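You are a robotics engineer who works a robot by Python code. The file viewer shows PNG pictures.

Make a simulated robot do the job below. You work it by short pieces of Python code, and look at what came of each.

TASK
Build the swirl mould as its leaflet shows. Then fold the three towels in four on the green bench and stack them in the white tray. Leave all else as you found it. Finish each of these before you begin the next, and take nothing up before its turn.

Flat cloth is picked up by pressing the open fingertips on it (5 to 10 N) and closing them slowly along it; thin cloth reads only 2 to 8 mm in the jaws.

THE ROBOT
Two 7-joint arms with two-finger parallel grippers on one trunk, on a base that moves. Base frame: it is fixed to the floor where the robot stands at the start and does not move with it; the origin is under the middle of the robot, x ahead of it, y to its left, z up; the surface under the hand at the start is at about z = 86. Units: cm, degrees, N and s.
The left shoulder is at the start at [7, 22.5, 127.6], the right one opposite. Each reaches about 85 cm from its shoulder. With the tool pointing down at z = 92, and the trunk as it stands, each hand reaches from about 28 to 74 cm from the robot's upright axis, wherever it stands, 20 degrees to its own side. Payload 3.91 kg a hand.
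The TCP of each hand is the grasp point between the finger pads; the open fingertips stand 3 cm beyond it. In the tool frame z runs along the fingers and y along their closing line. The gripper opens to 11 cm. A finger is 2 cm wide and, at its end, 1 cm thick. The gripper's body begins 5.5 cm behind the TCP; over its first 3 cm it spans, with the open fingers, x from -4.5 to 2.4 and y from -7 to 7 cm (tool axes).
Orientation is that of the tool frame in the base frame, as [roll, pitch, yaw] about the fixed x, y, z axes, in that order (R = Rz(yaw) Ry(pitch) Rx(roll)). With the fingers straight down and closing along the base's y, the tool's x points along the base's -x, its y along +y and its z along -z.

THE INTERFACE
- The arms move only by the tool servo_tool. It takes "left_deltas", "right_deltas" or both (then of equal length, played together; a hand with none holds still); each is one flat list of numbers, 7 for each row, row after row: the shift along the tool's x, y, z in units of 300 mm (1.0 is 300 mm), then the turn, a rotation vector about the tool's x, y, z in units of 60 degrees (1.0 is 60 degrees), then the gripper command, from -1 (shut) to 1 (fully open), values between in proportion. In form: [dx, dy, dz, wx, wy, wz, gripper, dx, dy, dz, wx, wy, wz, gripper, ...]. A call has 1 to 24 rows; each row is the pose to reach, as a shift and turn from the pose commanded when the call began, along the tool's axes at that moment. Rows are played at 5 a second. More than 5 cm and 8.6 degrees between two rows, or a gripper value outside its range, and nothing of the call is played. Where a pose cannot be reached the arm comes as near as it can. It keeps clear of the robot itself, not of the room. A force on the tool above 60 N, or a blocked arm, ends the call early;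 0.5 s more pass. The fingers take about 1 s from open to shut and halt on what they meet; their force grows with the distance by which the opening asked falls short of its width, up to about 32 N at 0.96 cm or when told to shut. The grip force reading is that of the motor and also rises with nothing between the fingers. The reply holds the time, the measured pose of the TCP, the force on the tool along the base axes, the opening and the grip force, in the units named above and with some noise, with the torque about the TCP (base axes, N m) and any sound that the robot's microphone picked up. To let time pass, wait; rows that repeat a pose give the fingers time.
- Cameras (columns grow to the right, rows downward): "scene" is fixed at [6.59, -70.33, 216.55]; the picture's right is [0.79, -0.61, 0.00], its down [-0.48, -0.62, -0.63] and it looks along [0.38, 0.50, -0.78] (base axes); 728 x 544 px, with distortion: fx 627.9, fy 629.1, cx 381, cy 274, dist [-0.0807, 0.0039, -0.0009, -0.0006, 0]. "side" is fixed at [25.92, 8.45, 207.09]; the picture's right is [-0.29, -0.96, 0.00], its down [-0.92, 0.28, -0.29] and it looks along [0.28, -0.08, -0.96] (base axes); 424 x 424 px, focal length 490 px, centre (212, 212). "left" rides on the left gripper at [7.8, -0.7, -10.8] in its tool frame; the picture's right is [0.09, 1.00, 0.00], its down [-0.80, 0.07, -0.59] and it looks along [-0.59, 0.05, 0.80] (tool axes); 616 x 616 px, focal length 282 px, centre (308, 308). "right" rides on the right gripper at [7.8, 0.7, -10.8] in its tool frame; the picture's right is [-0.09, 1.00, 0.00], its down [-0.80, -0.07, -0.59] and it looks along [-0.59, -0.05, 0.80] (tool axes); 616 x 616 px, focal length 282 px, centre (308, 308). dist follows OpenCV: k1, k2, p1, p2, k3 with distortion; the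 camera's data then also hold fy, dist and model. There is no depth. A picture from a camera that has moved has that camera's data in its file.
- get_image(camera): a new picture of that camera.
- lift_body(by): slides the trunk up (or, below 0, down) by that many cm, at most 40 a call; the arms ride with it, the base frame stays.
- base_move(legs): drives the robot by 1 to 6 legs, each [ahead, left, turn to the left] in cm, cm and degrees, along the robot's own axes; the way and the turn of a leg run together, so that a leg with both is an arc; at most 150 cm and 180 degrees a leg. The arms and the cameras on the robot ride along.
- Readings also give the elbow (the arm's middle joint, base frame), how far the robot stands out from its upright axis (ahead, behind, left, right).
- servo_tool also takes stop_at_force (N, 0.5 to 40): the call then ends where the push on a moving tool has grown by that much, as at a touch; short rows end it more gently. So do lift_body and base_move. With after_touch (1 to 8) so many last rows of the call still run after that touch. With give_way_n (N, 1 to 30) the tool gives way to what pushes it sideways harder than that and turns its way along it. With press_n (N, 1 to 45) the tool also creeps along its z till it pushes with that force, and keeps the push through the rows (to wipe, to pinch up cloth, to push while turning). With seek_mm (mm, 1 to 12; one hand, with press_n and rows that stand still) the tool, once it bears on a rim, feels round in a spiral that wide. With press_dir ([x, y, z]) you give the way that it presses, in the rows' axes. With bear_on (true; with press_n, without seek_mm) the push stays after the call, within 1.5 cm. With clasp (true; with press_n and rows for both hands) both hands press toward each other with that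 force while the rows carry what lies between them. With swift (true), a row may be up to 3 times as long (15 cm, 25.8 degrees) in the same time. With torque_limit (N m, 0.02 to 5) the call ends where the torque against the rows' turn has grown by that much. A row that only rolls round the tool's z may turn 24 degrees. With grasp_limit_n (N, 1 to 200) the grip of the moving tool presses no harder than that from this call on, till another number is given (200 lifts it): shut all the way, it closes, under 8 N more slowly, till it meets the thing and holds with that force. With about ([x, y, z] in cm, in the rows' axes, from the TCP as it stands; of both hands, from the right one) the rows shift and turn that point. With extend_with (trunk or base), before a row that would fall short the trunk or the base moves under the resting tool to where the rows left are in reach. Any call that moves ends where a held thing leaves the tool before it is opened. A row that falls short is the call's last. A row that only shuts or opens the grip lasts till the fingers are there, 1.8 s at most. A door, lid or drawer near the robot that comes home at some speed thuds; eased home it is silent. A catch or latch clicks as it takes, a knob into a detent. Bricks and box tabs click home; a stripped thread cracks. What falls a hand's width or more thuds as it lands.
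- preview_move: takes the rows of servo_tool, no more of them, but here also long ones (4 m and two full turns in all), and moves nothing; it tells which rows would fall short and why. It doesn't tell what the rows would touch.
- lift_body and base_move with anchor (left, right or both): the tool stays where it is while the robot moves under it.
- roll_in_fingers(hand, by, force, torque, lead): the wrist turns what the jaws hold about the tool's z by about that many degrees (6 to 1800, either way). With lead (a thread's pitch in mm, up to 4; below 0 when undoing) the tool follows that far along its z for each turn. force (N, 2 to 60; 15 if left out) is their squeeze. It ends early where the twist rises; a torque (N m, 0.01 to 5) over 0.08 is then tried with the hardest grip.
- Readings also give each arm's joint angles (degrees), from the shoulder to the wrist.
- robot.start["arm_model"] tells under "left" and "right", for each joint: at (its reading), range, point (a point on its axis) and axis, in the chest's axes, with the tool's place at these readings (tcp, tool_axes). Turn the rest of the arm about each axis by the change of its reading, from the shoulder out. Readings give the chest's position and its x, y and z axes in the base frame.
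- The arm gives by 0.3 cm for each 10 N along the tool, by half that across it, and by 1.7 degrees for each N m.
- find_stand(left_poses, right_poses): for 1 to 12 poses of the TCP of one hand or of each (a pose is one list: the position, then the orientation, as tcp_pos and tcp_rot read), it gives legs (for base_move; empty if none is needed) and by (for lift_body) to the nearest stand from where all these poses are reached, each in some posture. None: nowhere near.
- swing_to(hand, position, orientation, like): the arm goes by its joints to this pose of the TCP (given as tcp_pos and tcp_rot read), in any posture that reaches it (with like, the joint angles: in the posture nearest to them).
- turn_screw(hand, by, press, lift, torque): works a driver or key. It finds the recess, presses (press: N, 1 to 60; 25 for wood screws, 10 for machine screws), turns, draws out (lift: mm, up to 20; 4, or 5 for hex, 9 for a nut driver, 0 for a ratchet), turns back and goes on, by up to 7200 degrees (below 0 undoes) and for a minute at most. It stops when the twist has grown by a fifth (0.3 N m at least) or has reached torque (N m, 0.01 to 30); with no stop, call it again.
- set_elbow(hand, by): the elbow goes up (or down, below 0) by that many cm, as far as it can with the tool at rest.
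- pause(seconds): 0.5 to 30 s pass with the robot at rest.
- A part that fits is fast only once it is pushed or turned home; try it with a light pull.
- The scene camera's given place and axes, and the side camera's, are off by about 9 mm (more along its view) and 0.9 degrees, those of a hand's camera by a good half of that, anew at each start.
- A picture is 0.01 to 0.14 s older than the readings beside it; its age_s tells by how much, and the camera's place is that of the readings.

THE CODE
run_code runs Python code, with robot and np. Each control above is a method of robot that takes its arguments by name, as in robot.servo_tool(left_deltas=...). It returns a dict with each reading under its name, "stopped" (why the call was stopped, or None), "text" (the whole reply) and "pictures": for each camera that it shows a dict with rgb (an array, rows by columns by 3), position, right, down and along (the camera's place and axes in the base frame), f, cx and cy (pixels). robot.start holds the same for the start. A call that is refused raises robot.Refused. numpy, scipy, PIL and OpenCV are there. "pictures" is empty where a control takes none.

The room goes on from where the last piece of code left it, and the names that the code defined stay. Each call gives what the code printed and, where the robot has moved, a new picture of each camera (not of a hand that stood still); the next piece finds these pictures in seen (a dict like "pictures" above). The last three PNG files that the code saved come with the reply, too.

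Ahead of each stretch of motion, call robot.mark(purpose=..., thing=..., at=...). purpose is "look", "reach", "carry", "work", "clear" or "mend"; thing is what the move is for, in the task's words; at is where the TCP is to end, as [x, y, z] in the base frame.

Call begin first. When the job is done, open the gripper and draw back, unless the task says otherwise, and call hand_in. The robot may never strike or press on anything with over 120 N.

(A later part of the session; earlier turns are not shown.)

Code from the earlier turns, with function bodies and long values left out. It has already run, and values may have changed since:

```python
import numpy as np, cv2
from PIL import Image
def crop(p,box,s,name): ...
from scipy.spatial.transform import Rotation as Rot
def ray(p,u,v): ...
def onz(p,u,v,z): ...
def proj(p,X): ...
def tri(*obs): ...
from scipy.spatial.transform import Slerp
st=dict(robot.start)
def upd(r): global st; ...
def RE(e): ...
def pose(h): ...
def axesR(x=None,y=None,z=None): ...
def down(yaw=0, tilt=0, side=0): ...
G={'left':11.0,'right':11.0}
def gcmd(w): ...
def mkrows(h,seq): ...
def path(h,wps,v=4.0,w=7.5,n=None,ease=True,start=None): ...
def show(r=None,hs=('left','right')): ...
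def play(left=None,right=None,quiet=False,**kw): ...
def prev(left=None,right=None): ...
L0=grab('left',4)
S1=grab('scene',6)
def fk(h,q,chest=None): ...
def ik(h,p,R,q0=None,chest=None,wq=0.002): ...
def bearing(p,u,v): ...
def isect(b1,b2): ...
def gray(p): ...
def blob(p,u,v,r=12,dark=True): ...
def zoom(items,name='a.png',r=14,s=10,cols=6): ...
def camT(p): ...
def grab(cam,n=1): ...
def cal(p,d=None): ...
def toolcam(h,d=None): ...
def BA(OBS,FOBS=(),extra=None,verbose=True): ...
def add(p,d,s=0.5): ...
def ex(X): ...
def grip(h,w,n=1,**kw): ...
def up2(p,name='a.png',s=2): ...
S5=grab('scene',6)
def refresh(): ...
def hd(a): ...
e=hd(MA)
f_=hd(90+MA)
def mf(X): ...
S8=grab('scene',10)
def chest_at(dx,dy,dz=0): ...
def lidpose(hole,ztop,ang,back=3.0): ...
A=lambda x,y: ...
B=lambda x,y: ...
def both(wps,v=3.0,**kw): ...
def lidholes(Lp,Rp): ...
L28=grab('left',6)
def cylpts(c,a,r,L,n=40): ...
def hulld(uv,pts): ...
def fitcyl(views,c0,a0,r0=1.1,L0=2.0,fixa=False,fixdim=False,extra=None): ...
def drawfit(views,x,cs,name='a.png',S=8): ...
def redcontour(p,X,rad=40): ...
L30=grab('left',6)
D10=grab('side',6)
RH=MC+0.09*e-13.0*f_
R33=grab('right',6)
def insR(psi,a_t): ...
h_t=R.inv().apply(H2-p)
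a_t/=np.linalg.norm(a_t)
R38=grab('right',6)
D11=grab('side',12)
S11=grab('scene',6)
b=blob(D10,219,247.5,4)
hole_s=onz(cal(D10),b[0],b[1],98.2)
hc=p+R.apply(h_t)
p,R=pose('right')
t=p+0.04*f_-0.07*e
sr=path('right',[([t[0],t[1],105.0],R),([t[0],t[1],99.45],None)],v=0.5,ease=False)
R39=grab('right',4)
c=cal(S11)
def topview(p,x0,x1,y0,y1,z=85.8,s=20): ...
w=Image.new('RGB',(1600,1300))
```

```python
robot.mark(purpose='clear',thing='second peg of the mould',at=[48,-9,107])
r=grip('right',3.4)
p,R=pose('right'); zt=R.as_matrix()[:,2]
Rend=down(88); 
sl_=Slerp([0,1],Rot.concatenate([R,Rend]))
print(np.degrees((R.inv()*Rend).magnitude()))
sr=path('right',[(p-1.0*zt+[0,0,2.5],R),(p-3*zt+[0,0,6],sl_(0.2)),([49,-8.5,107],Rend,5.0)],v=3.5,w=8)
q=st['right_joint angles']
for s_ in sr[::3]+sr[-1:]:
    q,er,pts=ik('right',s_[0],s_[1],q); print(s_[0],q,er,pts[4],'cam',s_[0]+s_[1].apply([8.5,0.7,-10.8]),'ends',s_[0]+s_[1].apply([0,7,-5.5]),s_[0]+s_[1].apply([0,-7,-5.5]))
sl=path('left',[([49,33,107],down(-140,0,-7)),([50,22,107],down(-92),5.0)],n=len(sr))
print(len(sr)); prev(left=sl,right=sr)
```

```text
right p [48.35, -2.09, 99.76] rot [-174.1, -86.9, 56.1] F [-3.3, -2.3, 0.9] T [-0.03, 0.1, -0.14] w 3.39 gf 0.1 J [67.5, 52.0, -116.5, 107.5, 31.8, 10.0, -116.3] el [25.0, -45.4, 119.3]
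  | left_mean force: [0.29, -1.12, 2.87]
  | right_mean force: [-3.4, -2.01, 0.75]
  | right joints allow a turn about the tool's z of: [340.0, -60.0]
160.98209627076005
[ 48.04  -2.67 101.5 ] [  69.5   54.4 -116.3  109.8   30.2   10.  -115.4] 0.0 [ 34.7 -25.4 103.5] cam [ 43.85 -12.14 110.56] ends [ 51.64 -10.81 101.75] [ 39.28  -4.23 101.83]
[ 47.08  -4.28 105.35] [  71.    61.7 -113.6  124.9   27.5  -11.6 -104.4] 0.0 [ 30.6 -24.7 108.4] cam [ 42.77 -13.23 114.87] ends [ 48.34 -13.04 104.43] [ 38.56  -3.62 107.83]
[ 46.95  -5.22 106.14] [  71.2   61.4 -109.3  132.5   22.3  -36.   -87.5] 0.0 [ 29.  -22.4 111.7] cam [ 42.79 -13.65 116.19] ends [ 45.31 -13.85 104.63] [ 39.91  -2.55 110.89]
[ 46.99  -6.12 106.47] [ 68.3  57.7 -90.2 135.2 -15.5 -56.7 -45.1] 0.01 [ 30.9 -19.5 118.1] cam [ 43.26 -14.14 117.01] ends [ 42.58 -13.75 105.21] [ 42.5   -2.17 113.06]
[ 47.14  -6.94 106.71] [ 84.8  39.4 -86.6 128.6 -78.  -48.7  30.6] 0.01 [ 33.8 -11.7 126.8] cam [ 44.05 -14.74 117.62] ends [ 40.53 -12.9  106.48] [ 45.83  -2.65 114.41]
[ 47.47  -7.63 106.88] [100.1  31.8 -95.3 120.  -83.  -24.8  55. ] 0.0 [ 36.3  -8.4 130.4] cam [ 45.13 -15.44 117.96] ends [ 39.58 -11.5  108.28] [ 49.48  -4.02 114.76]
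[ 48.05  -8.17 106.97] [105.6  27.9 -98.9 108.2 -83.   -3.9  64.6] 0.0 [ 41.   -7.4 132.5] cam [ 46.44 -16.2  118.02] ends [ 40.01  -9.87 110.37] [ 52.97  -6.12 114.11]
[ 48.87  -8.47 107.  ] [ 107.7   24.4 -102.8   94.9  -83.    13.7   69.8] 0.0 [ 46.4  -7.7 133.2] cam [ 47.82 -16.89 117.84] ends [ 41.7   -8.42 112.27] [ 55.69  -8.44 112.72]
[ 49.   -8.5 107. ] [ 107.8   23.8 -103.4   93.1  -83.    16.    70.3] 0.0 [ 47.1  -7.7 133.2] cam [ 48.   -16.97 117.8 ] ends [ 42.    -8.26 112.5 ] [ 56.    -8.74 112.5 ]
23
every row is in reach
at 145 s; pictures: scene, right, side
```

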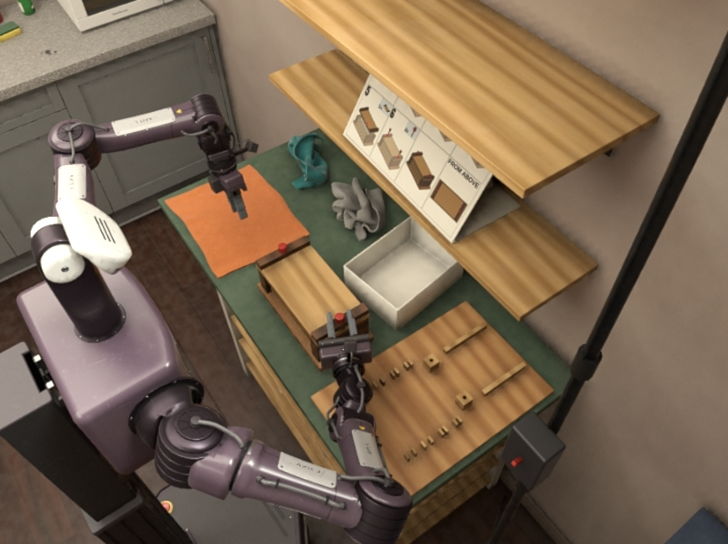

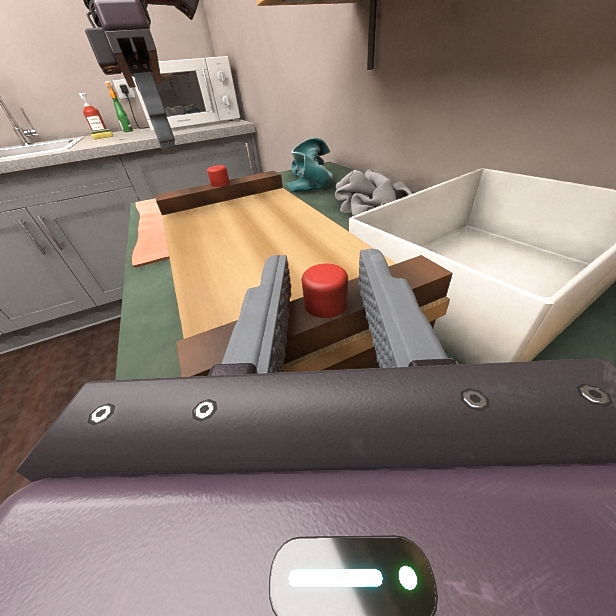

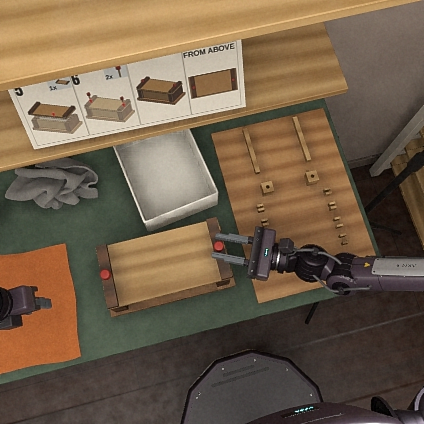

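```python
Rend=down(267); sl_=Slerp([0,1],Rot.concatenate([R,Rend]))
sr=path('right',[(p-1.0*zt+[0,0,2.5],R),(p-2.5*zt+[0,0,5.5],sl_(0.25)),([49.5,-8.5,106],Rend,5.0)],v=3.5,w=8)
sl=path('left',[([49,33,106],down(-140,0,-7)),([50.5,22,106],down(-93),5.0)],n=len(sr))
print(len(sr)); prev(left=sl,right=sr)
r=play(left=sl,right=sr)
Sm=grab('scene',6); Dm=grab('side',6); Lm=grab('left',4); Rm=grab('right',4)
robot.mark(purpose='reach',thing='orange towel',at=[50,39.5,89])
r=upd(robot.base_move(legs=[[1.0,48.3,0]])); show(r); print(st['robot x, y, heading'],st['stands out'])
L40=grab('left',4); R40=grab('right',4); S40=grab('scene',6)
crop(Sm,(230,210,400,380),6,'a.png'); up2(L40,'b.png'); up2(R40,'c.png')
```

```text
14
every row is in reach
left p [50.51, 21.99, 105.93] rot [-179.7, 0.1, 86.8] F [0.4, 0.2, 0.7] T [-0.06, 0.0, 0.03] w 4.96 gf 0.0 J [119.5, 40.5, -122.1, 98.7, -74.9, 20.0, 51.5] el [28.4, 40.3, 138.6]
right p [49.45, -8.49, 105.65] rot [180.0, 0.3, 86.8] F [-1.5, -0.9, 0.6] T [0.03, -0.2, -0.13] w 4.99 gf 0.0 J [118.5, 19.8, -119.4, 96.5, -68.3, 24.1, -102.5] el [32.8, -31.4, 140.6]
  | left joints allow a turn about the tool's z of: [230.0, -120.0]
  | right joints allow a turn about the tool's z of: [280.0, -80.0]
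left p [51.8, 70.31, 105.92] rot [-179.7, 0.1, 86.5] F [0.5, 0.9, 1.2] T [-0.15, -0.02, 0.06] w 4.96 gf 0.0 J [119.5, 40.5, -122.1, 98.7, -74.9, 20.0, 51.5] el [29.8, 88.7, 138.5]
right p [50.52, 39.87, 105.68] rot [180.0, 0.3, 86.5] F [-1.2, -1.3, -0.7] T [0.04, -0.16, -0.18] w 4.99 gf 0.1 J [118.5, 19.9, -119.3, 96.6, -68.4, 24.0, -102.4] el [33.81, 16.9, 140.6]
[1.2, 47.91, -0.3] [56.0, 26.0, 49.0, 38.0]
at 152 s; pictures: scene, right, left, side, a.png, b.png, c.png
```

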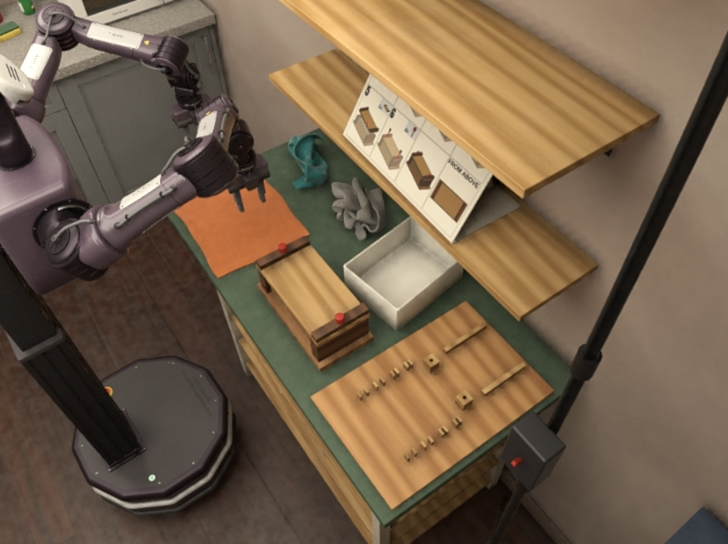

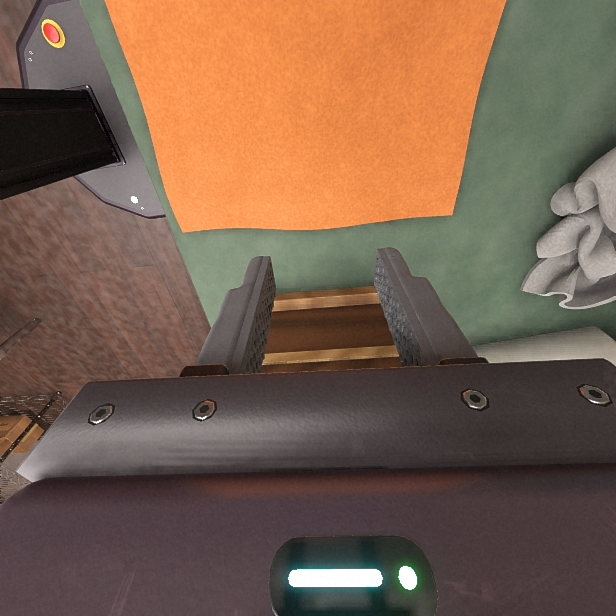

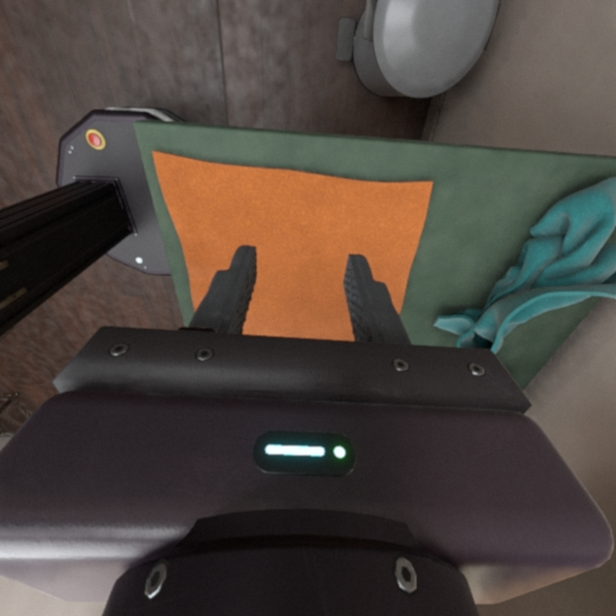

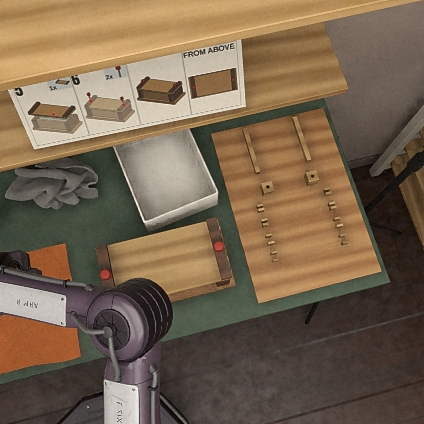

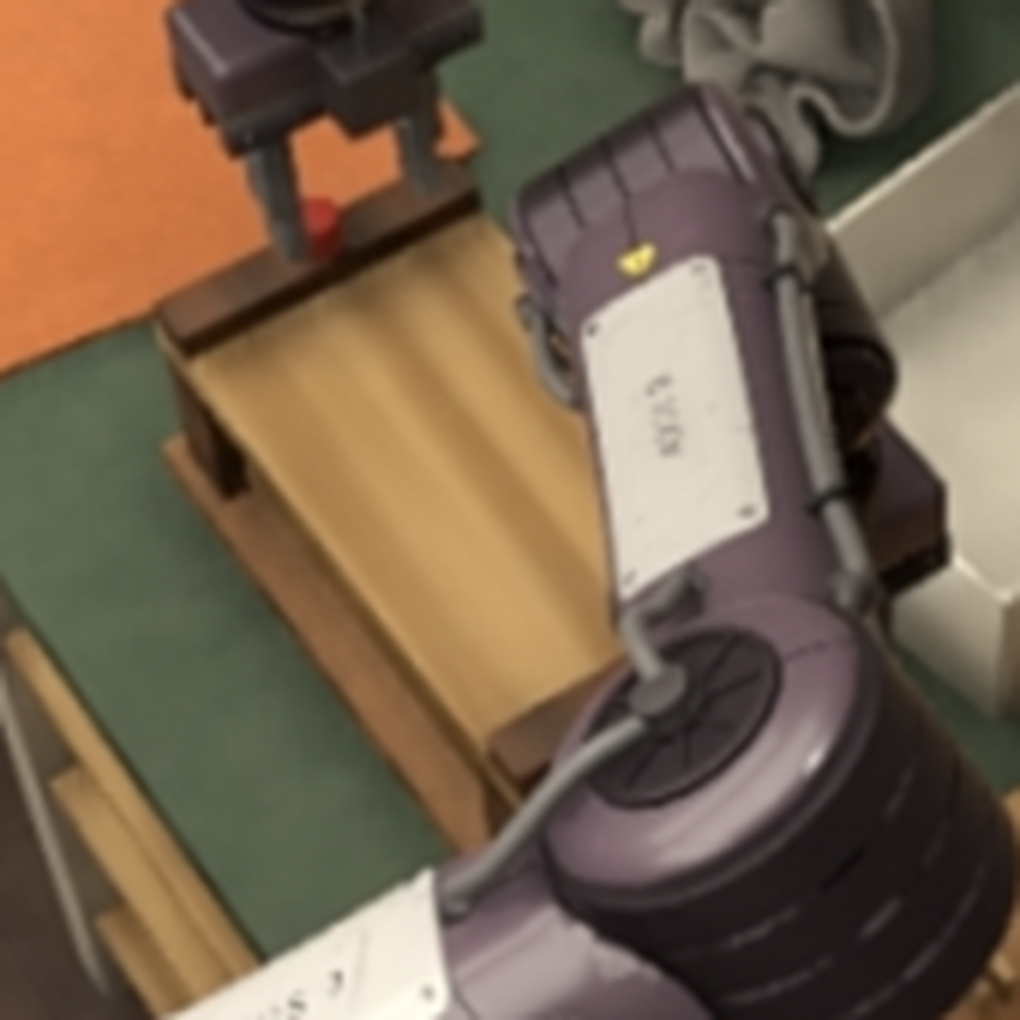

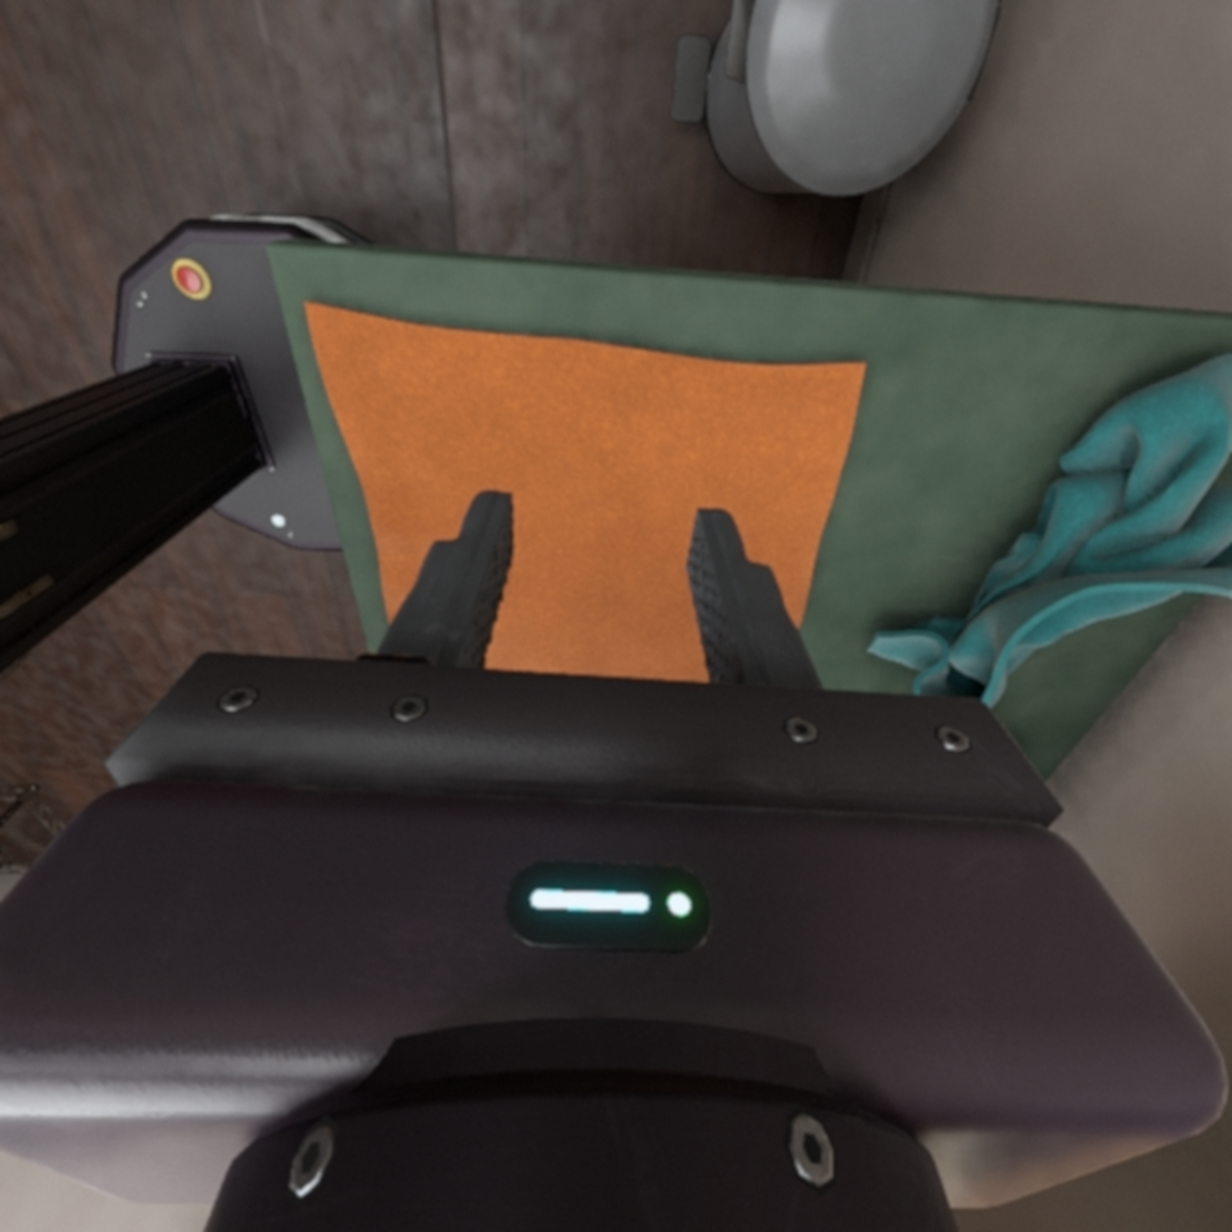

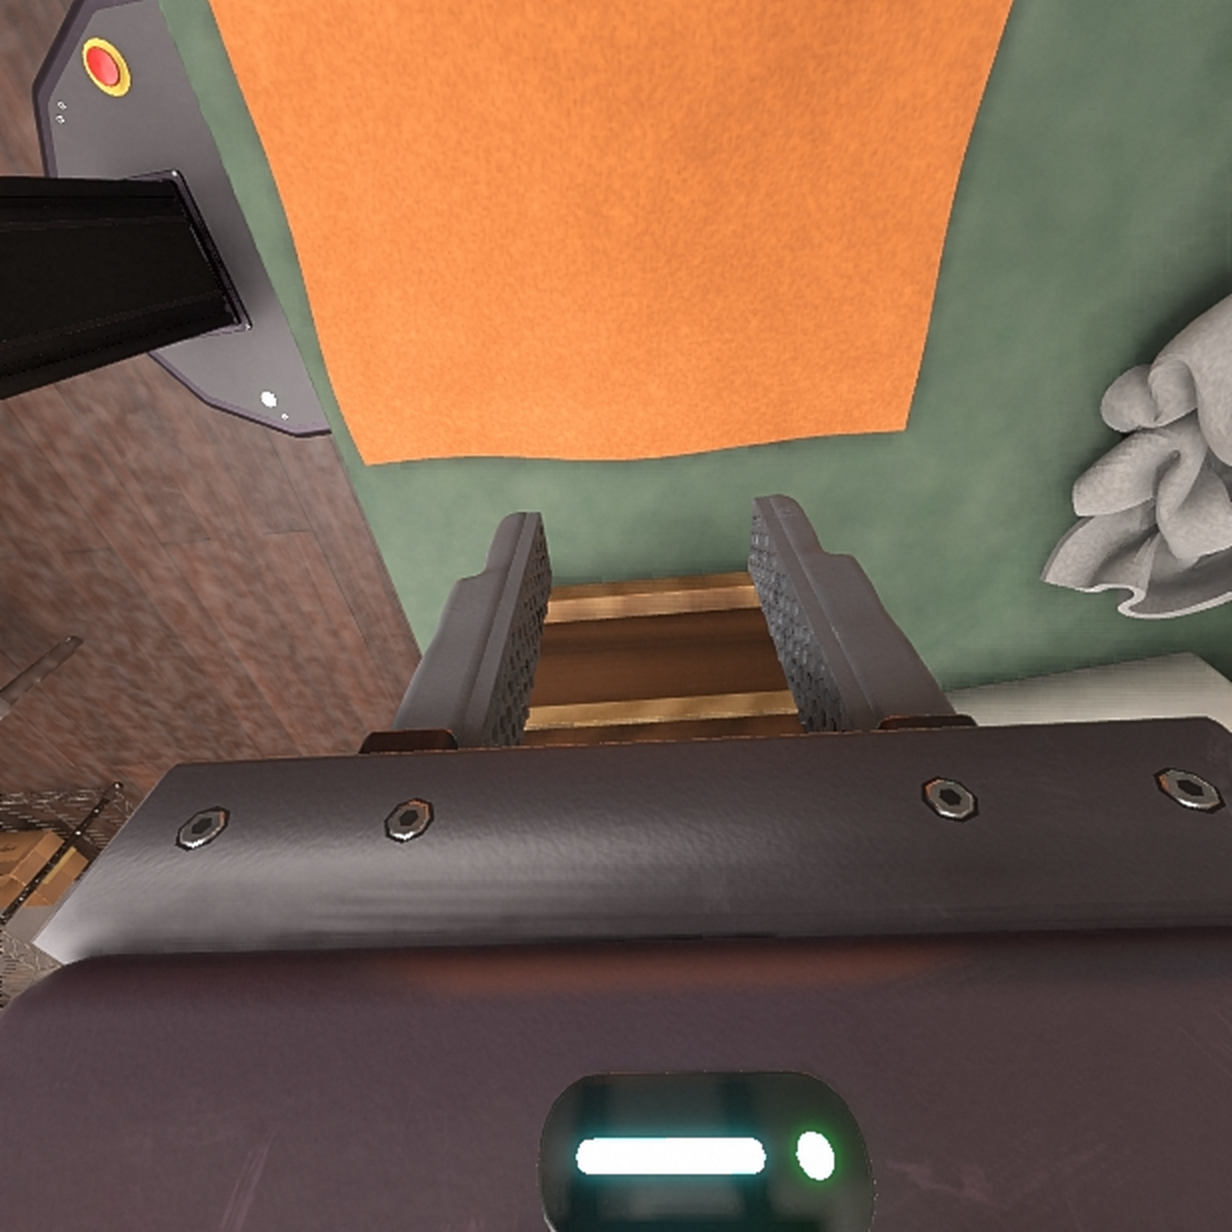

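```python
NR,e1=tri((cal(R40),183,232.3),(cal(R33),158.5,265),(cal(L30),292,288.3)); FR,e2=tri((cal(R40),453,214.7),(cal(R33),364.3,110),(cal(L28),190,67.5)); print(NR,e1,FR,e2)
zt_=(NR[2]+FR[2])/2
NL=onz(cal(L40),152,150.7,zt_); FL=onz(cal(L40),433.3,181.3,zt_); print(NL,FL)
print('bench',onz(cal(L40),134,121,85.4),onz(cal(L40),616,155.5,85.4))
mR=(NR+FR)/2; mL=(NL+FL)/2; dirm=(mL-mR)/np.linalg.norm(mL-mR); print(mR,mL,np.degrees(np.arctan2(dirm[1],dirm[0])))
print(onz(cal(R40),315,230,zt_),onz(cal(L40),297,170.5,zt_))
```

```text
[35.78 37.24 86.54] [0.08, 0.07, 0.1] [63.72 35.31 86.39] [0.06, 0.03, 0.04]
[37.1  73.37 86.47] [65.04 71.43 86.47]
bench [35.64 75.65 85.4 ] [83.22 74.16 85.4 ]
[49.75 36.28 86.47] [51.07 72.4  86.47] 87.9066940536388
[49.7  35.64 86.47] [51.08 72.03 86.47]
at 152 s; pictures: none, as the robot has not moved
```

```python
def press_close(hs,w0,N=8,nclose=8,w1=0,pre=2):
    rows=[]
    for w in [w0]*pre+list(np.linspace(w0,w1,nclose+1)[1:]): rows+=[0,0,0,0,0,0,gcmd(w)]
    r=upd(robot.servo_tool(**{h+'_deltas':rows for h in hs},press_n=N))
    for h in hs: G[h]=w1
    show(r,hs); return r
pR=np.array([49.86,38.8,89.7]); pL=np.array([50.96,69.2,89.7])
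robot.mark(purpose='reach',thing='orange towel',at=pR.tolist())
sr=path('right',[(pR+[0,0,3],down(267.9),4.5),(pR,None)],v=3.5); sl=path('left',[(pL+[0,0,3],down(-92.1),4.5),(pL,None)],n=len(sr))
r=play(left=sl,right=sr)
robot.mark(purpose='work',thing='orange towel',at=(pR-[0,0,0.5]).tolist())
r=upd(robot.servo_tool(left_deltas=[0,0,0,0,0,0,gcmd(4.5)]*4,right_deltas=[0,0,0,0,0,0,gcmd(4.5)]*4,press_n=8)); show(r)
```

```text
left p [50.97, 69.07, 89.71] rot [-179.8, -0.1, 87.9] F [2.1, 0.5, 0.7] T [-0.06, 0.2, 0.11] w 4.66 gf 0.0 J [99.8, 36.4, -126.4, 93.4, -59.2, 5.9, 54.5] el [33.4, 86.9, 130.8]
right p [49.92, 38.76, 89.71] rot [-179.9, 0.1, 88.0] F [-1.9, -1.3, 0.3] T [0.24, -0.18, 0.05] w 4.51 gf 0.1 J [100.6, 17.5, -127.2, 91.0, -55.8, 9.3, -105.3] el [36.8, 17.9, 131.8]
  | left joints allow a turn about the tool's z of: [230.0, -130.0]
  | right joints allow a turn about the tool's z of: [290.0, -80.0]
left p [50.97, 69.09, 89.28] rot [-180.0, -0.1, 88.0] F [1.1, 1.3, 7.6] T [-0.07, 0.19, 0.15] w 4.46 gf 0.1 J [99.1, 36.1, -126.5, 92.7, -58.6, 5.7, 54.2] el [33.5, 86.9, 130.5]
right p [49.98, 38.71, 89.36] rot [179.9, 0.0, 88.0] F [-0.4, -0.8, 8.2] T [0.04, -0.02, 0.04] w 4.51 gf 0.1 J [100.0, 17.3, -127.5, 90.3, -55.4, 9.1, -105.6] el [36.9, 18.0, 131.5]
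  | left_mean force: [1.6, 1.02, 4.55]
  | right_mean force: [-0.73, -0.89, 5.35]
  | left joints allow a turn about the tool's z of: [230.0, -130.0]
  | right joints allow a turn about the tool's z of: [290.0, -80.0]
at 156 s; pictures: scene, right, left, side
```

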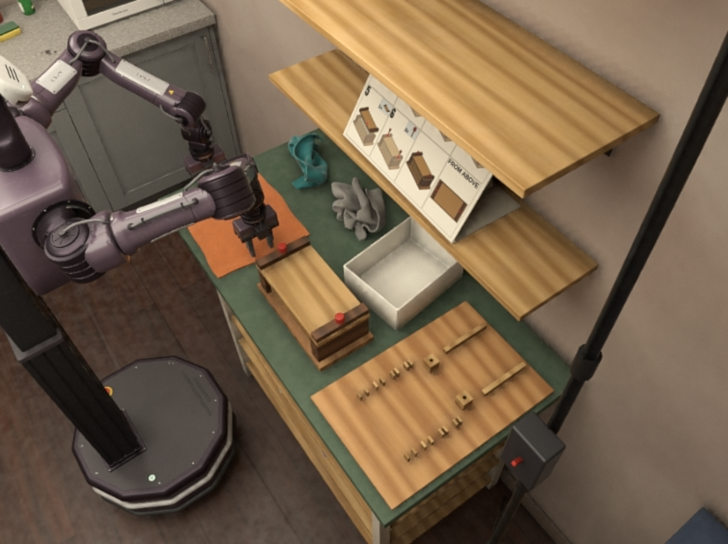

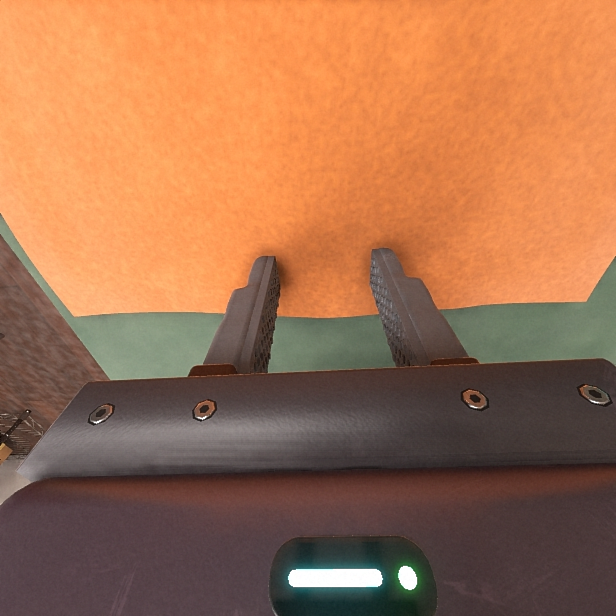

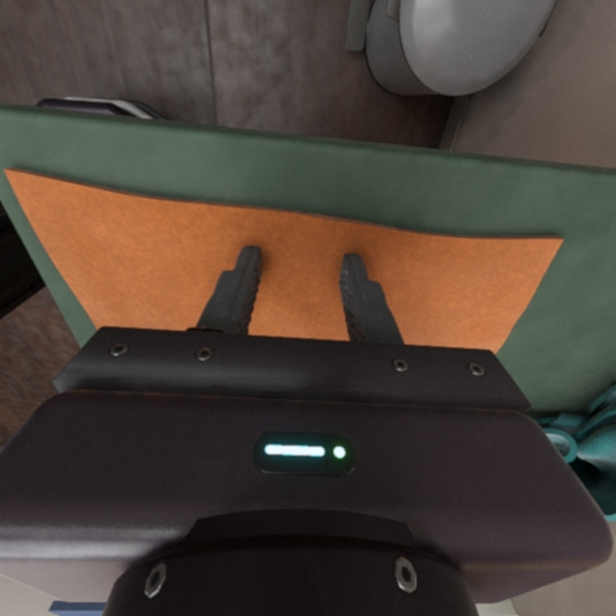

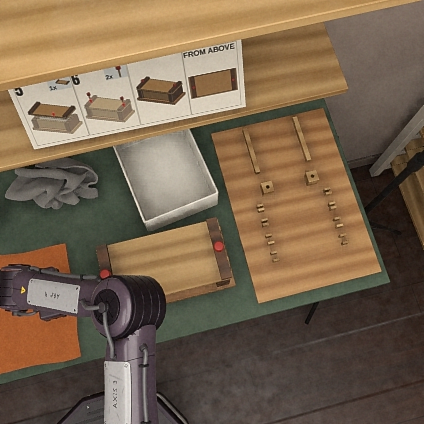

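```python
r=press_close(('left','right'),4.5,N=8,nclose=10,pre=1)
L41=grab('left',3); R41=grab('right',3)
w=Image.new('RGB',(1600,800))
w.paste(Image.fromarray(L41['rgb']).crop((200,160,400,360)).resize((800,800),Image.LANCZOS),(0,0))
w.paste(Image.fromarray(R41['rgb']).crop((225,180,425,380)).resize((800,800),Image.LANCZOS),(800,0)); w.save('a.png')
```

```text
left p [51.02, 69.03, 89.28] rot [179.9, 0.0, 87.8] F [2.4, 0.0, 6.2] T [-0.03, 0.07, 0.04] w 0.42 gf 31.5 J [99.0, 36.2, -126.3, 92.7, -58.6, 5.5, 53.9] el [33.5, 86.9, 130.4]
right p [49.94, 38.79, 89.36] rot [179.8, 0.0, 88.0] F [0.1, -1.2, 5.9] T [0.26, -0.13, -0.1] w 0.42 gf 31.9 J [100.0, 17.2, -127.4, 90.4, -55.5, 8.9, -105.4] el [36.9, 18.1, 131.5]
  | left_mean force: [1.33, 1.06, 7.78]
  | right_mean force: [-0.85, -0.87, 7.86]
  | left joints allow a turn about the tool's z of: [230.0, -130.0]
  | right joints allow a turn about the tool's z of: [290.0, -80.0]
at 160 s; pictures: scene, right, left, side, a.png
```

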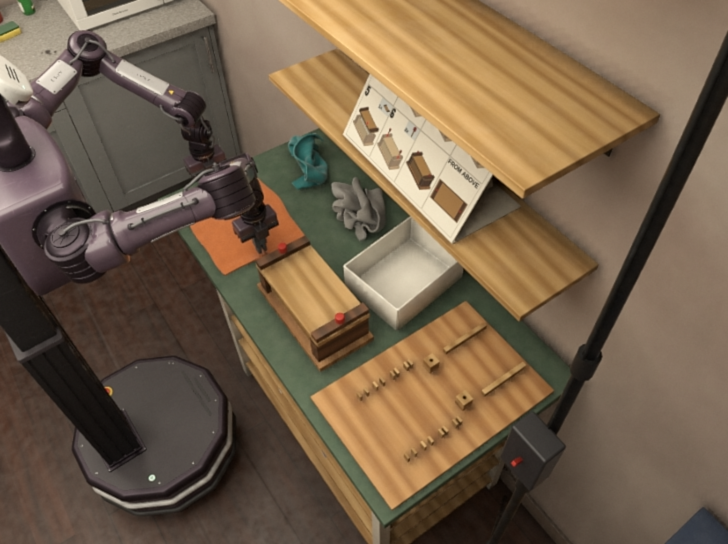

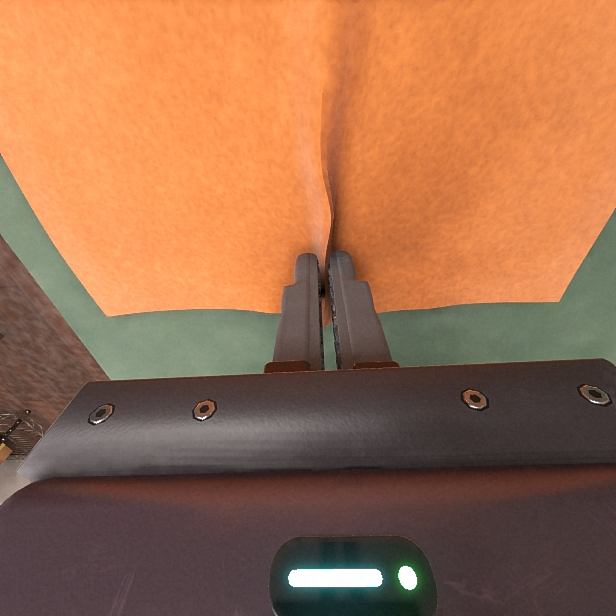

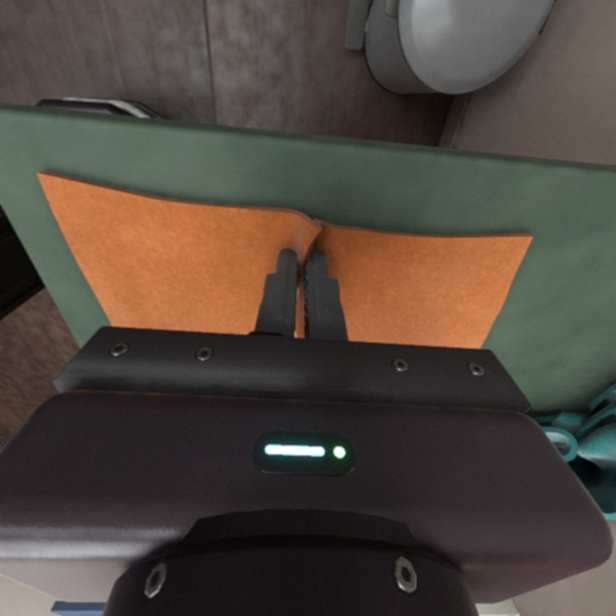

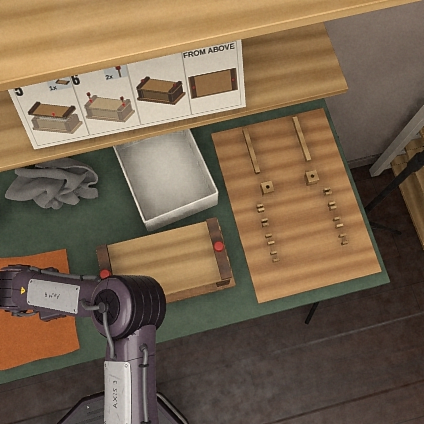

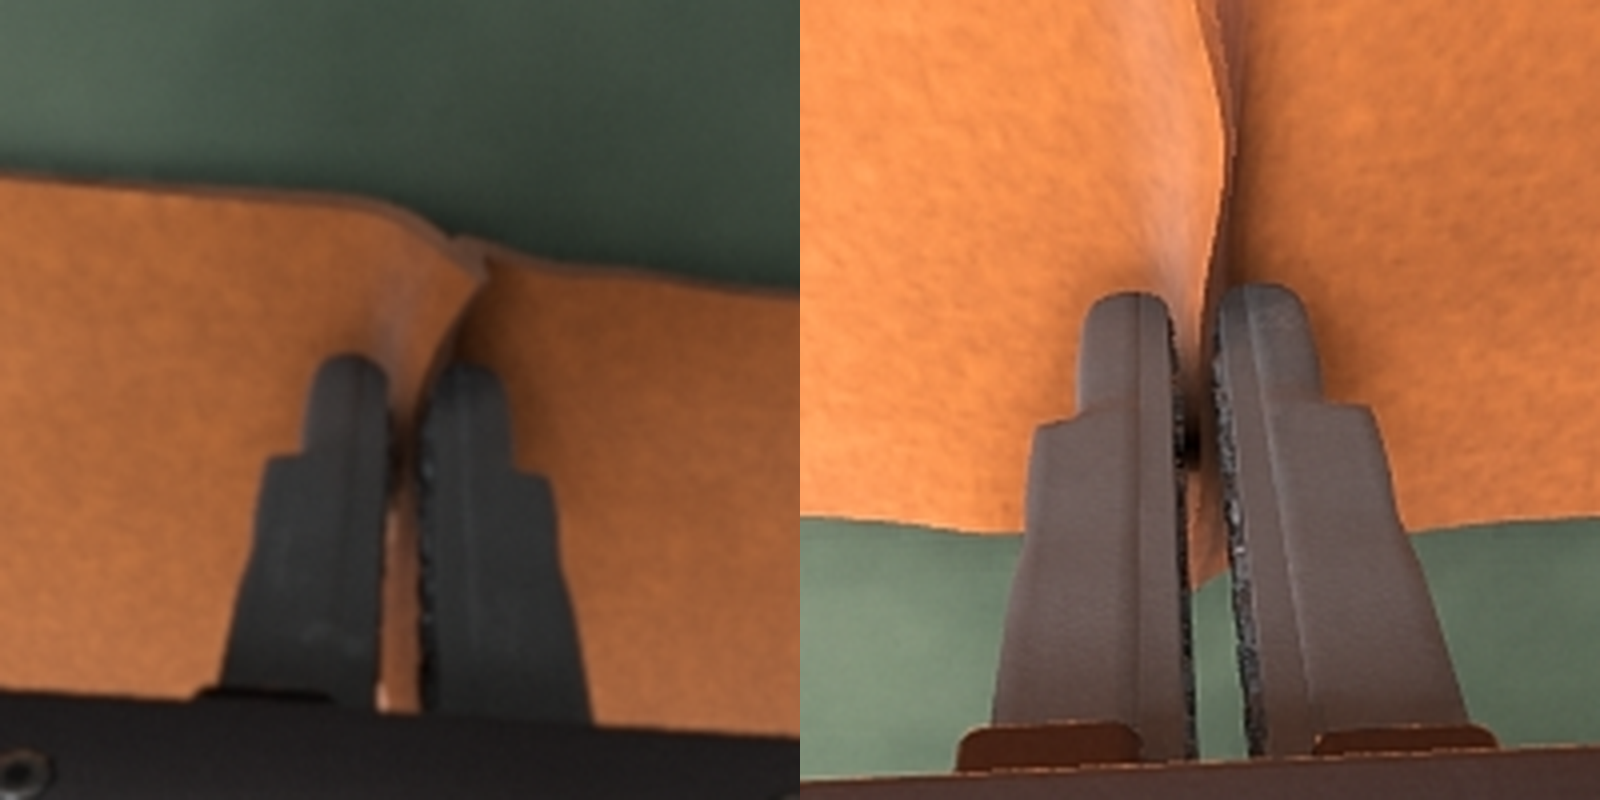

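```python
ex_=hd(-2.1)
robot.mark(purpose='work',thing='orange towel',at=[58.5,38.5,102])
sl,sr=both([ex_*0.5+[0,0,4],ex_*4.5+[0,0,10],ex_*8.5+[0,0,12.8]],v=2.0)
print(len(sl)); r=play(left=sl,right=sr)
L42=grab('left',3); R42=grab('right',3); S42=grab('scene',4); D42=grab('side',4)
crop(S42,(170,130,370,290),6,'a.png')
```

```text
10
left p [59.46, 68.83, 101.7] rot [-179.9, -0.1, 87.7] F [1.4, 0.2, 0.1] T [-0.05, 0.09, -0.03] w 0.42 gf 31.5 J [109.2, 27.9, -122.6, 75.9, -71.3, 21.8, 44.8] el [34.6, 83.0, 135.7]
right p [58.4, 38.38, 101.79] rot [179.9, -0.2, 87.9] F [-1.1, 0.6, 0.8] T [0.1, 0.0, -0.18] w 0.42 gf 32.7 J [110.9, 12.9, -124.8, 75.4, -65.4, 26.8, -116.1] el [36.1, 20.3, 137.3]
  | left joints allow a turn about the tool's z of: [230.0, -130.0]
  | right joints allow a turn about the tool's z of: [300.0, -70.0]
at 163 s; pictures: scene, right, left, side, a.png
```

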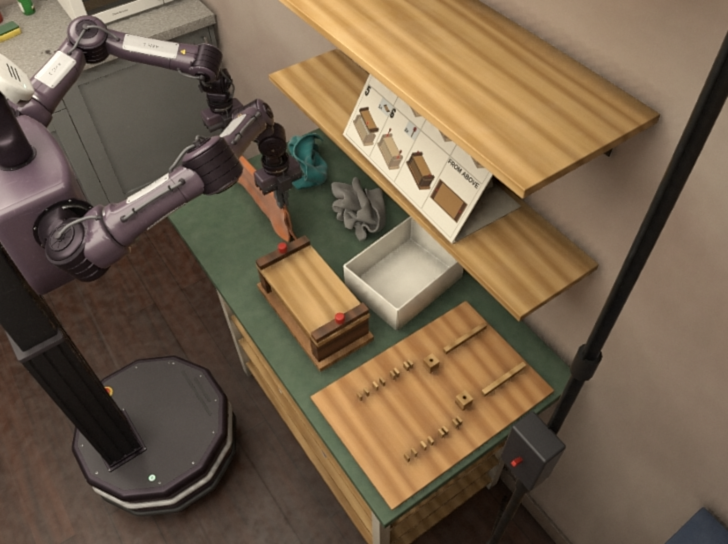

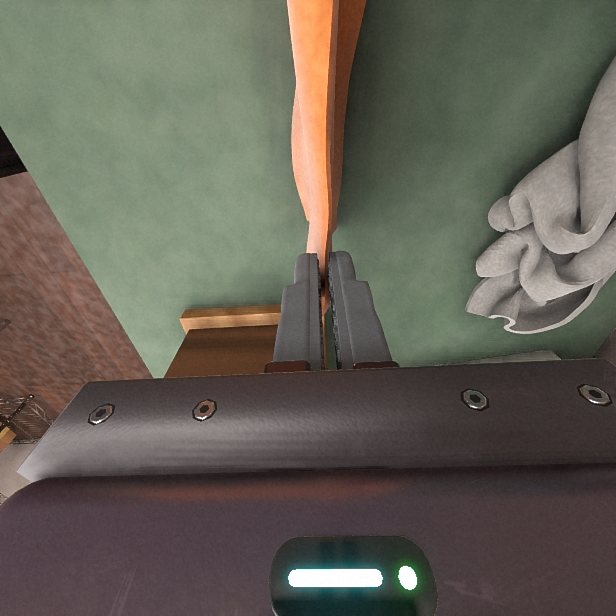

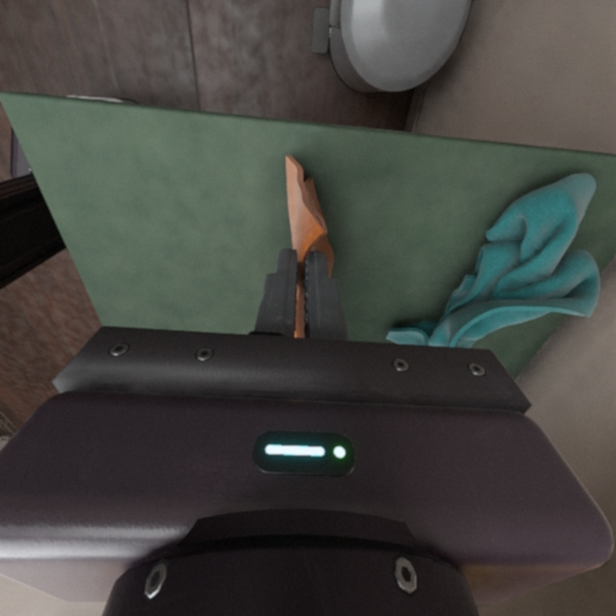

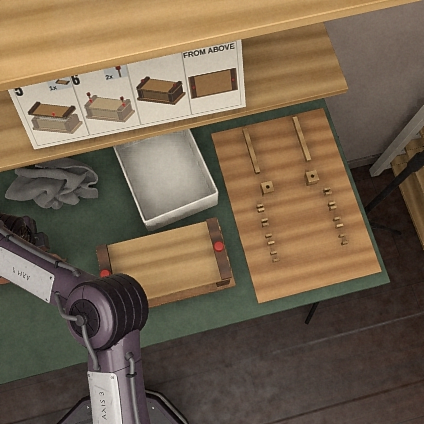

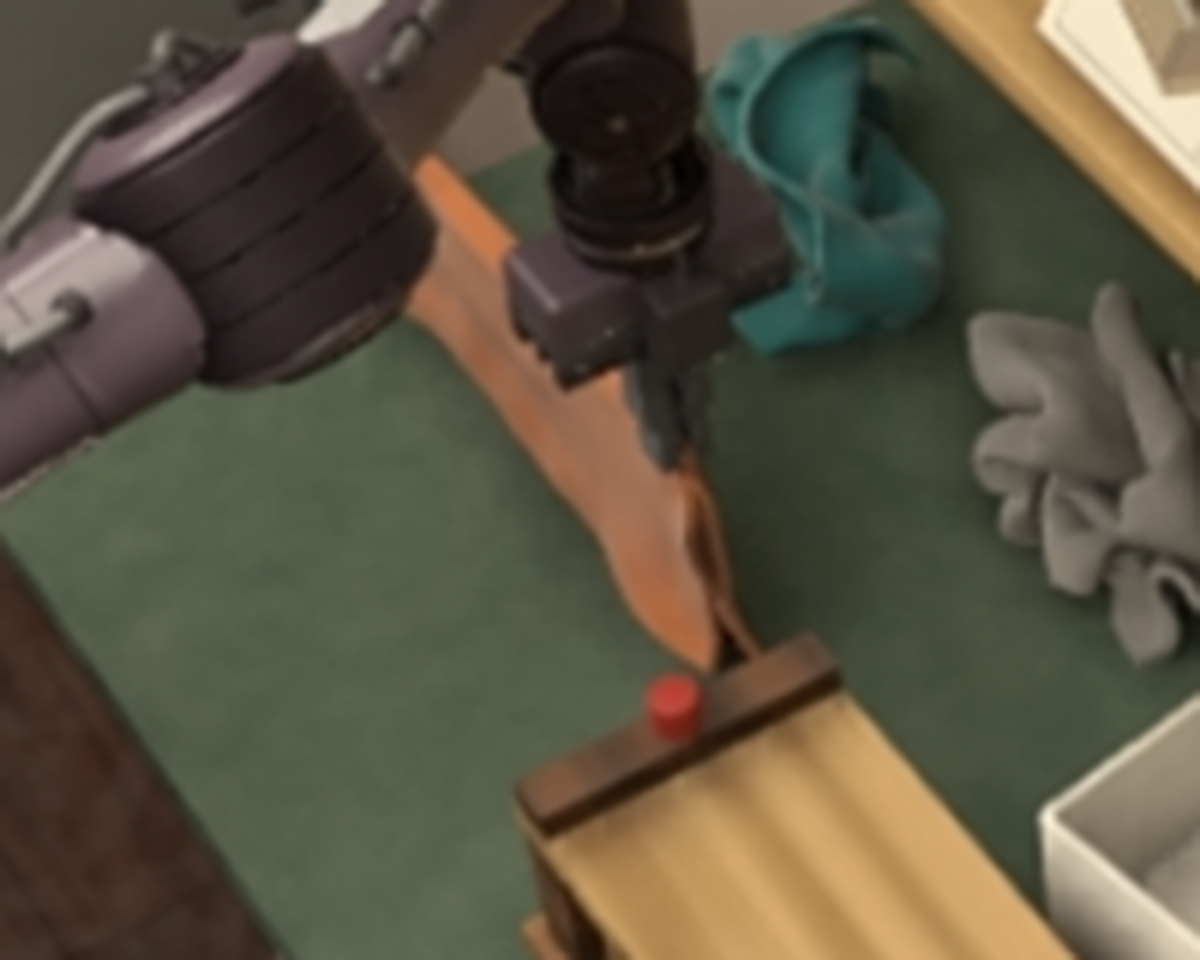

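```python
def tip(h):
    p,R=pose(h); return p+3*R.as_matrix()[:,2]
def tippath(h,wps,**kw):
    """wps in fingertip coordinates"""
    p,R=pose(h); s=path(h,wps,start=(tip(h),R,G[h]),**kw)
    return [(q-3*Rq.as_matrix()[:,2],Rq,w) for q,Rq,w in s]
def tiltR(R,axis,a): return Rot.from_rotvec(np.array(axis)*np.radians(a))*R
ey_=hd(87.9)
prof=[(-1.5,0.6,2),(-4,-0.2,7),(-8,-3.3,17),(-12,-7.7,28),(-14.8,-11.3,35)]
def lay(h,prof,d,axis,**kw):
    t0=tip(h); R=pose(h)[1]
    return tippath(h,[(t0+d*a+[0,0,z],tiltR(R,axis,-an)) for a,z,an in prof],**kw)
sr=lay('right',prof,ex_,ey_,v=1.6); sl=lay('left',prof,ex_,ey_,n=len(sr))
print(len(sr),sr[-1][0],sr[-1][1].as_matrix()[:,2]); prev(left=sl,right=sr)
r=play(left=sl,right=sr)
L43=grab('left',3); R43=grab('right',3); S43=grab('scene',4); D43=grab('side',4)
crop(S43,(150,130,350,290),6,'a.png')
```

```text
14 [41.89 38.99 89.94] [ 0.57 -0.02 -0.82]
every row is in reach
left p [42.98, 69.41, 89.91] rot [145.0, -0.4, 88.1] F [0.9, -2.5, 1.8] T [0.26, 0.31, 0.3] w 0.42 gf 32.2 J [85.0, 65.9, -123.7, 129.0, -29.1, -50.8, 35.9] el [22.2, 97.2, 125.4]
right p [41.84, 39.0, 89.97] rot [145.0, -0.1, 88.2] F [-1.1, 0.5, -0.4] T [0.28, -0.1, 0.25] w 0.42 gf 31.9 J [97.6, 16.3, -131.0, 122.0, -60.8, -47.3, -75.4] el [37.2, 18.5, 130.3]
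  | left joints allow a turn about the tool's z of: [220.0, -150.0]
  | right joints allow a turn about the tool's z of: [360.0, -110.0]
at 166 s; pictures: scene, right, left, side, a.png
```

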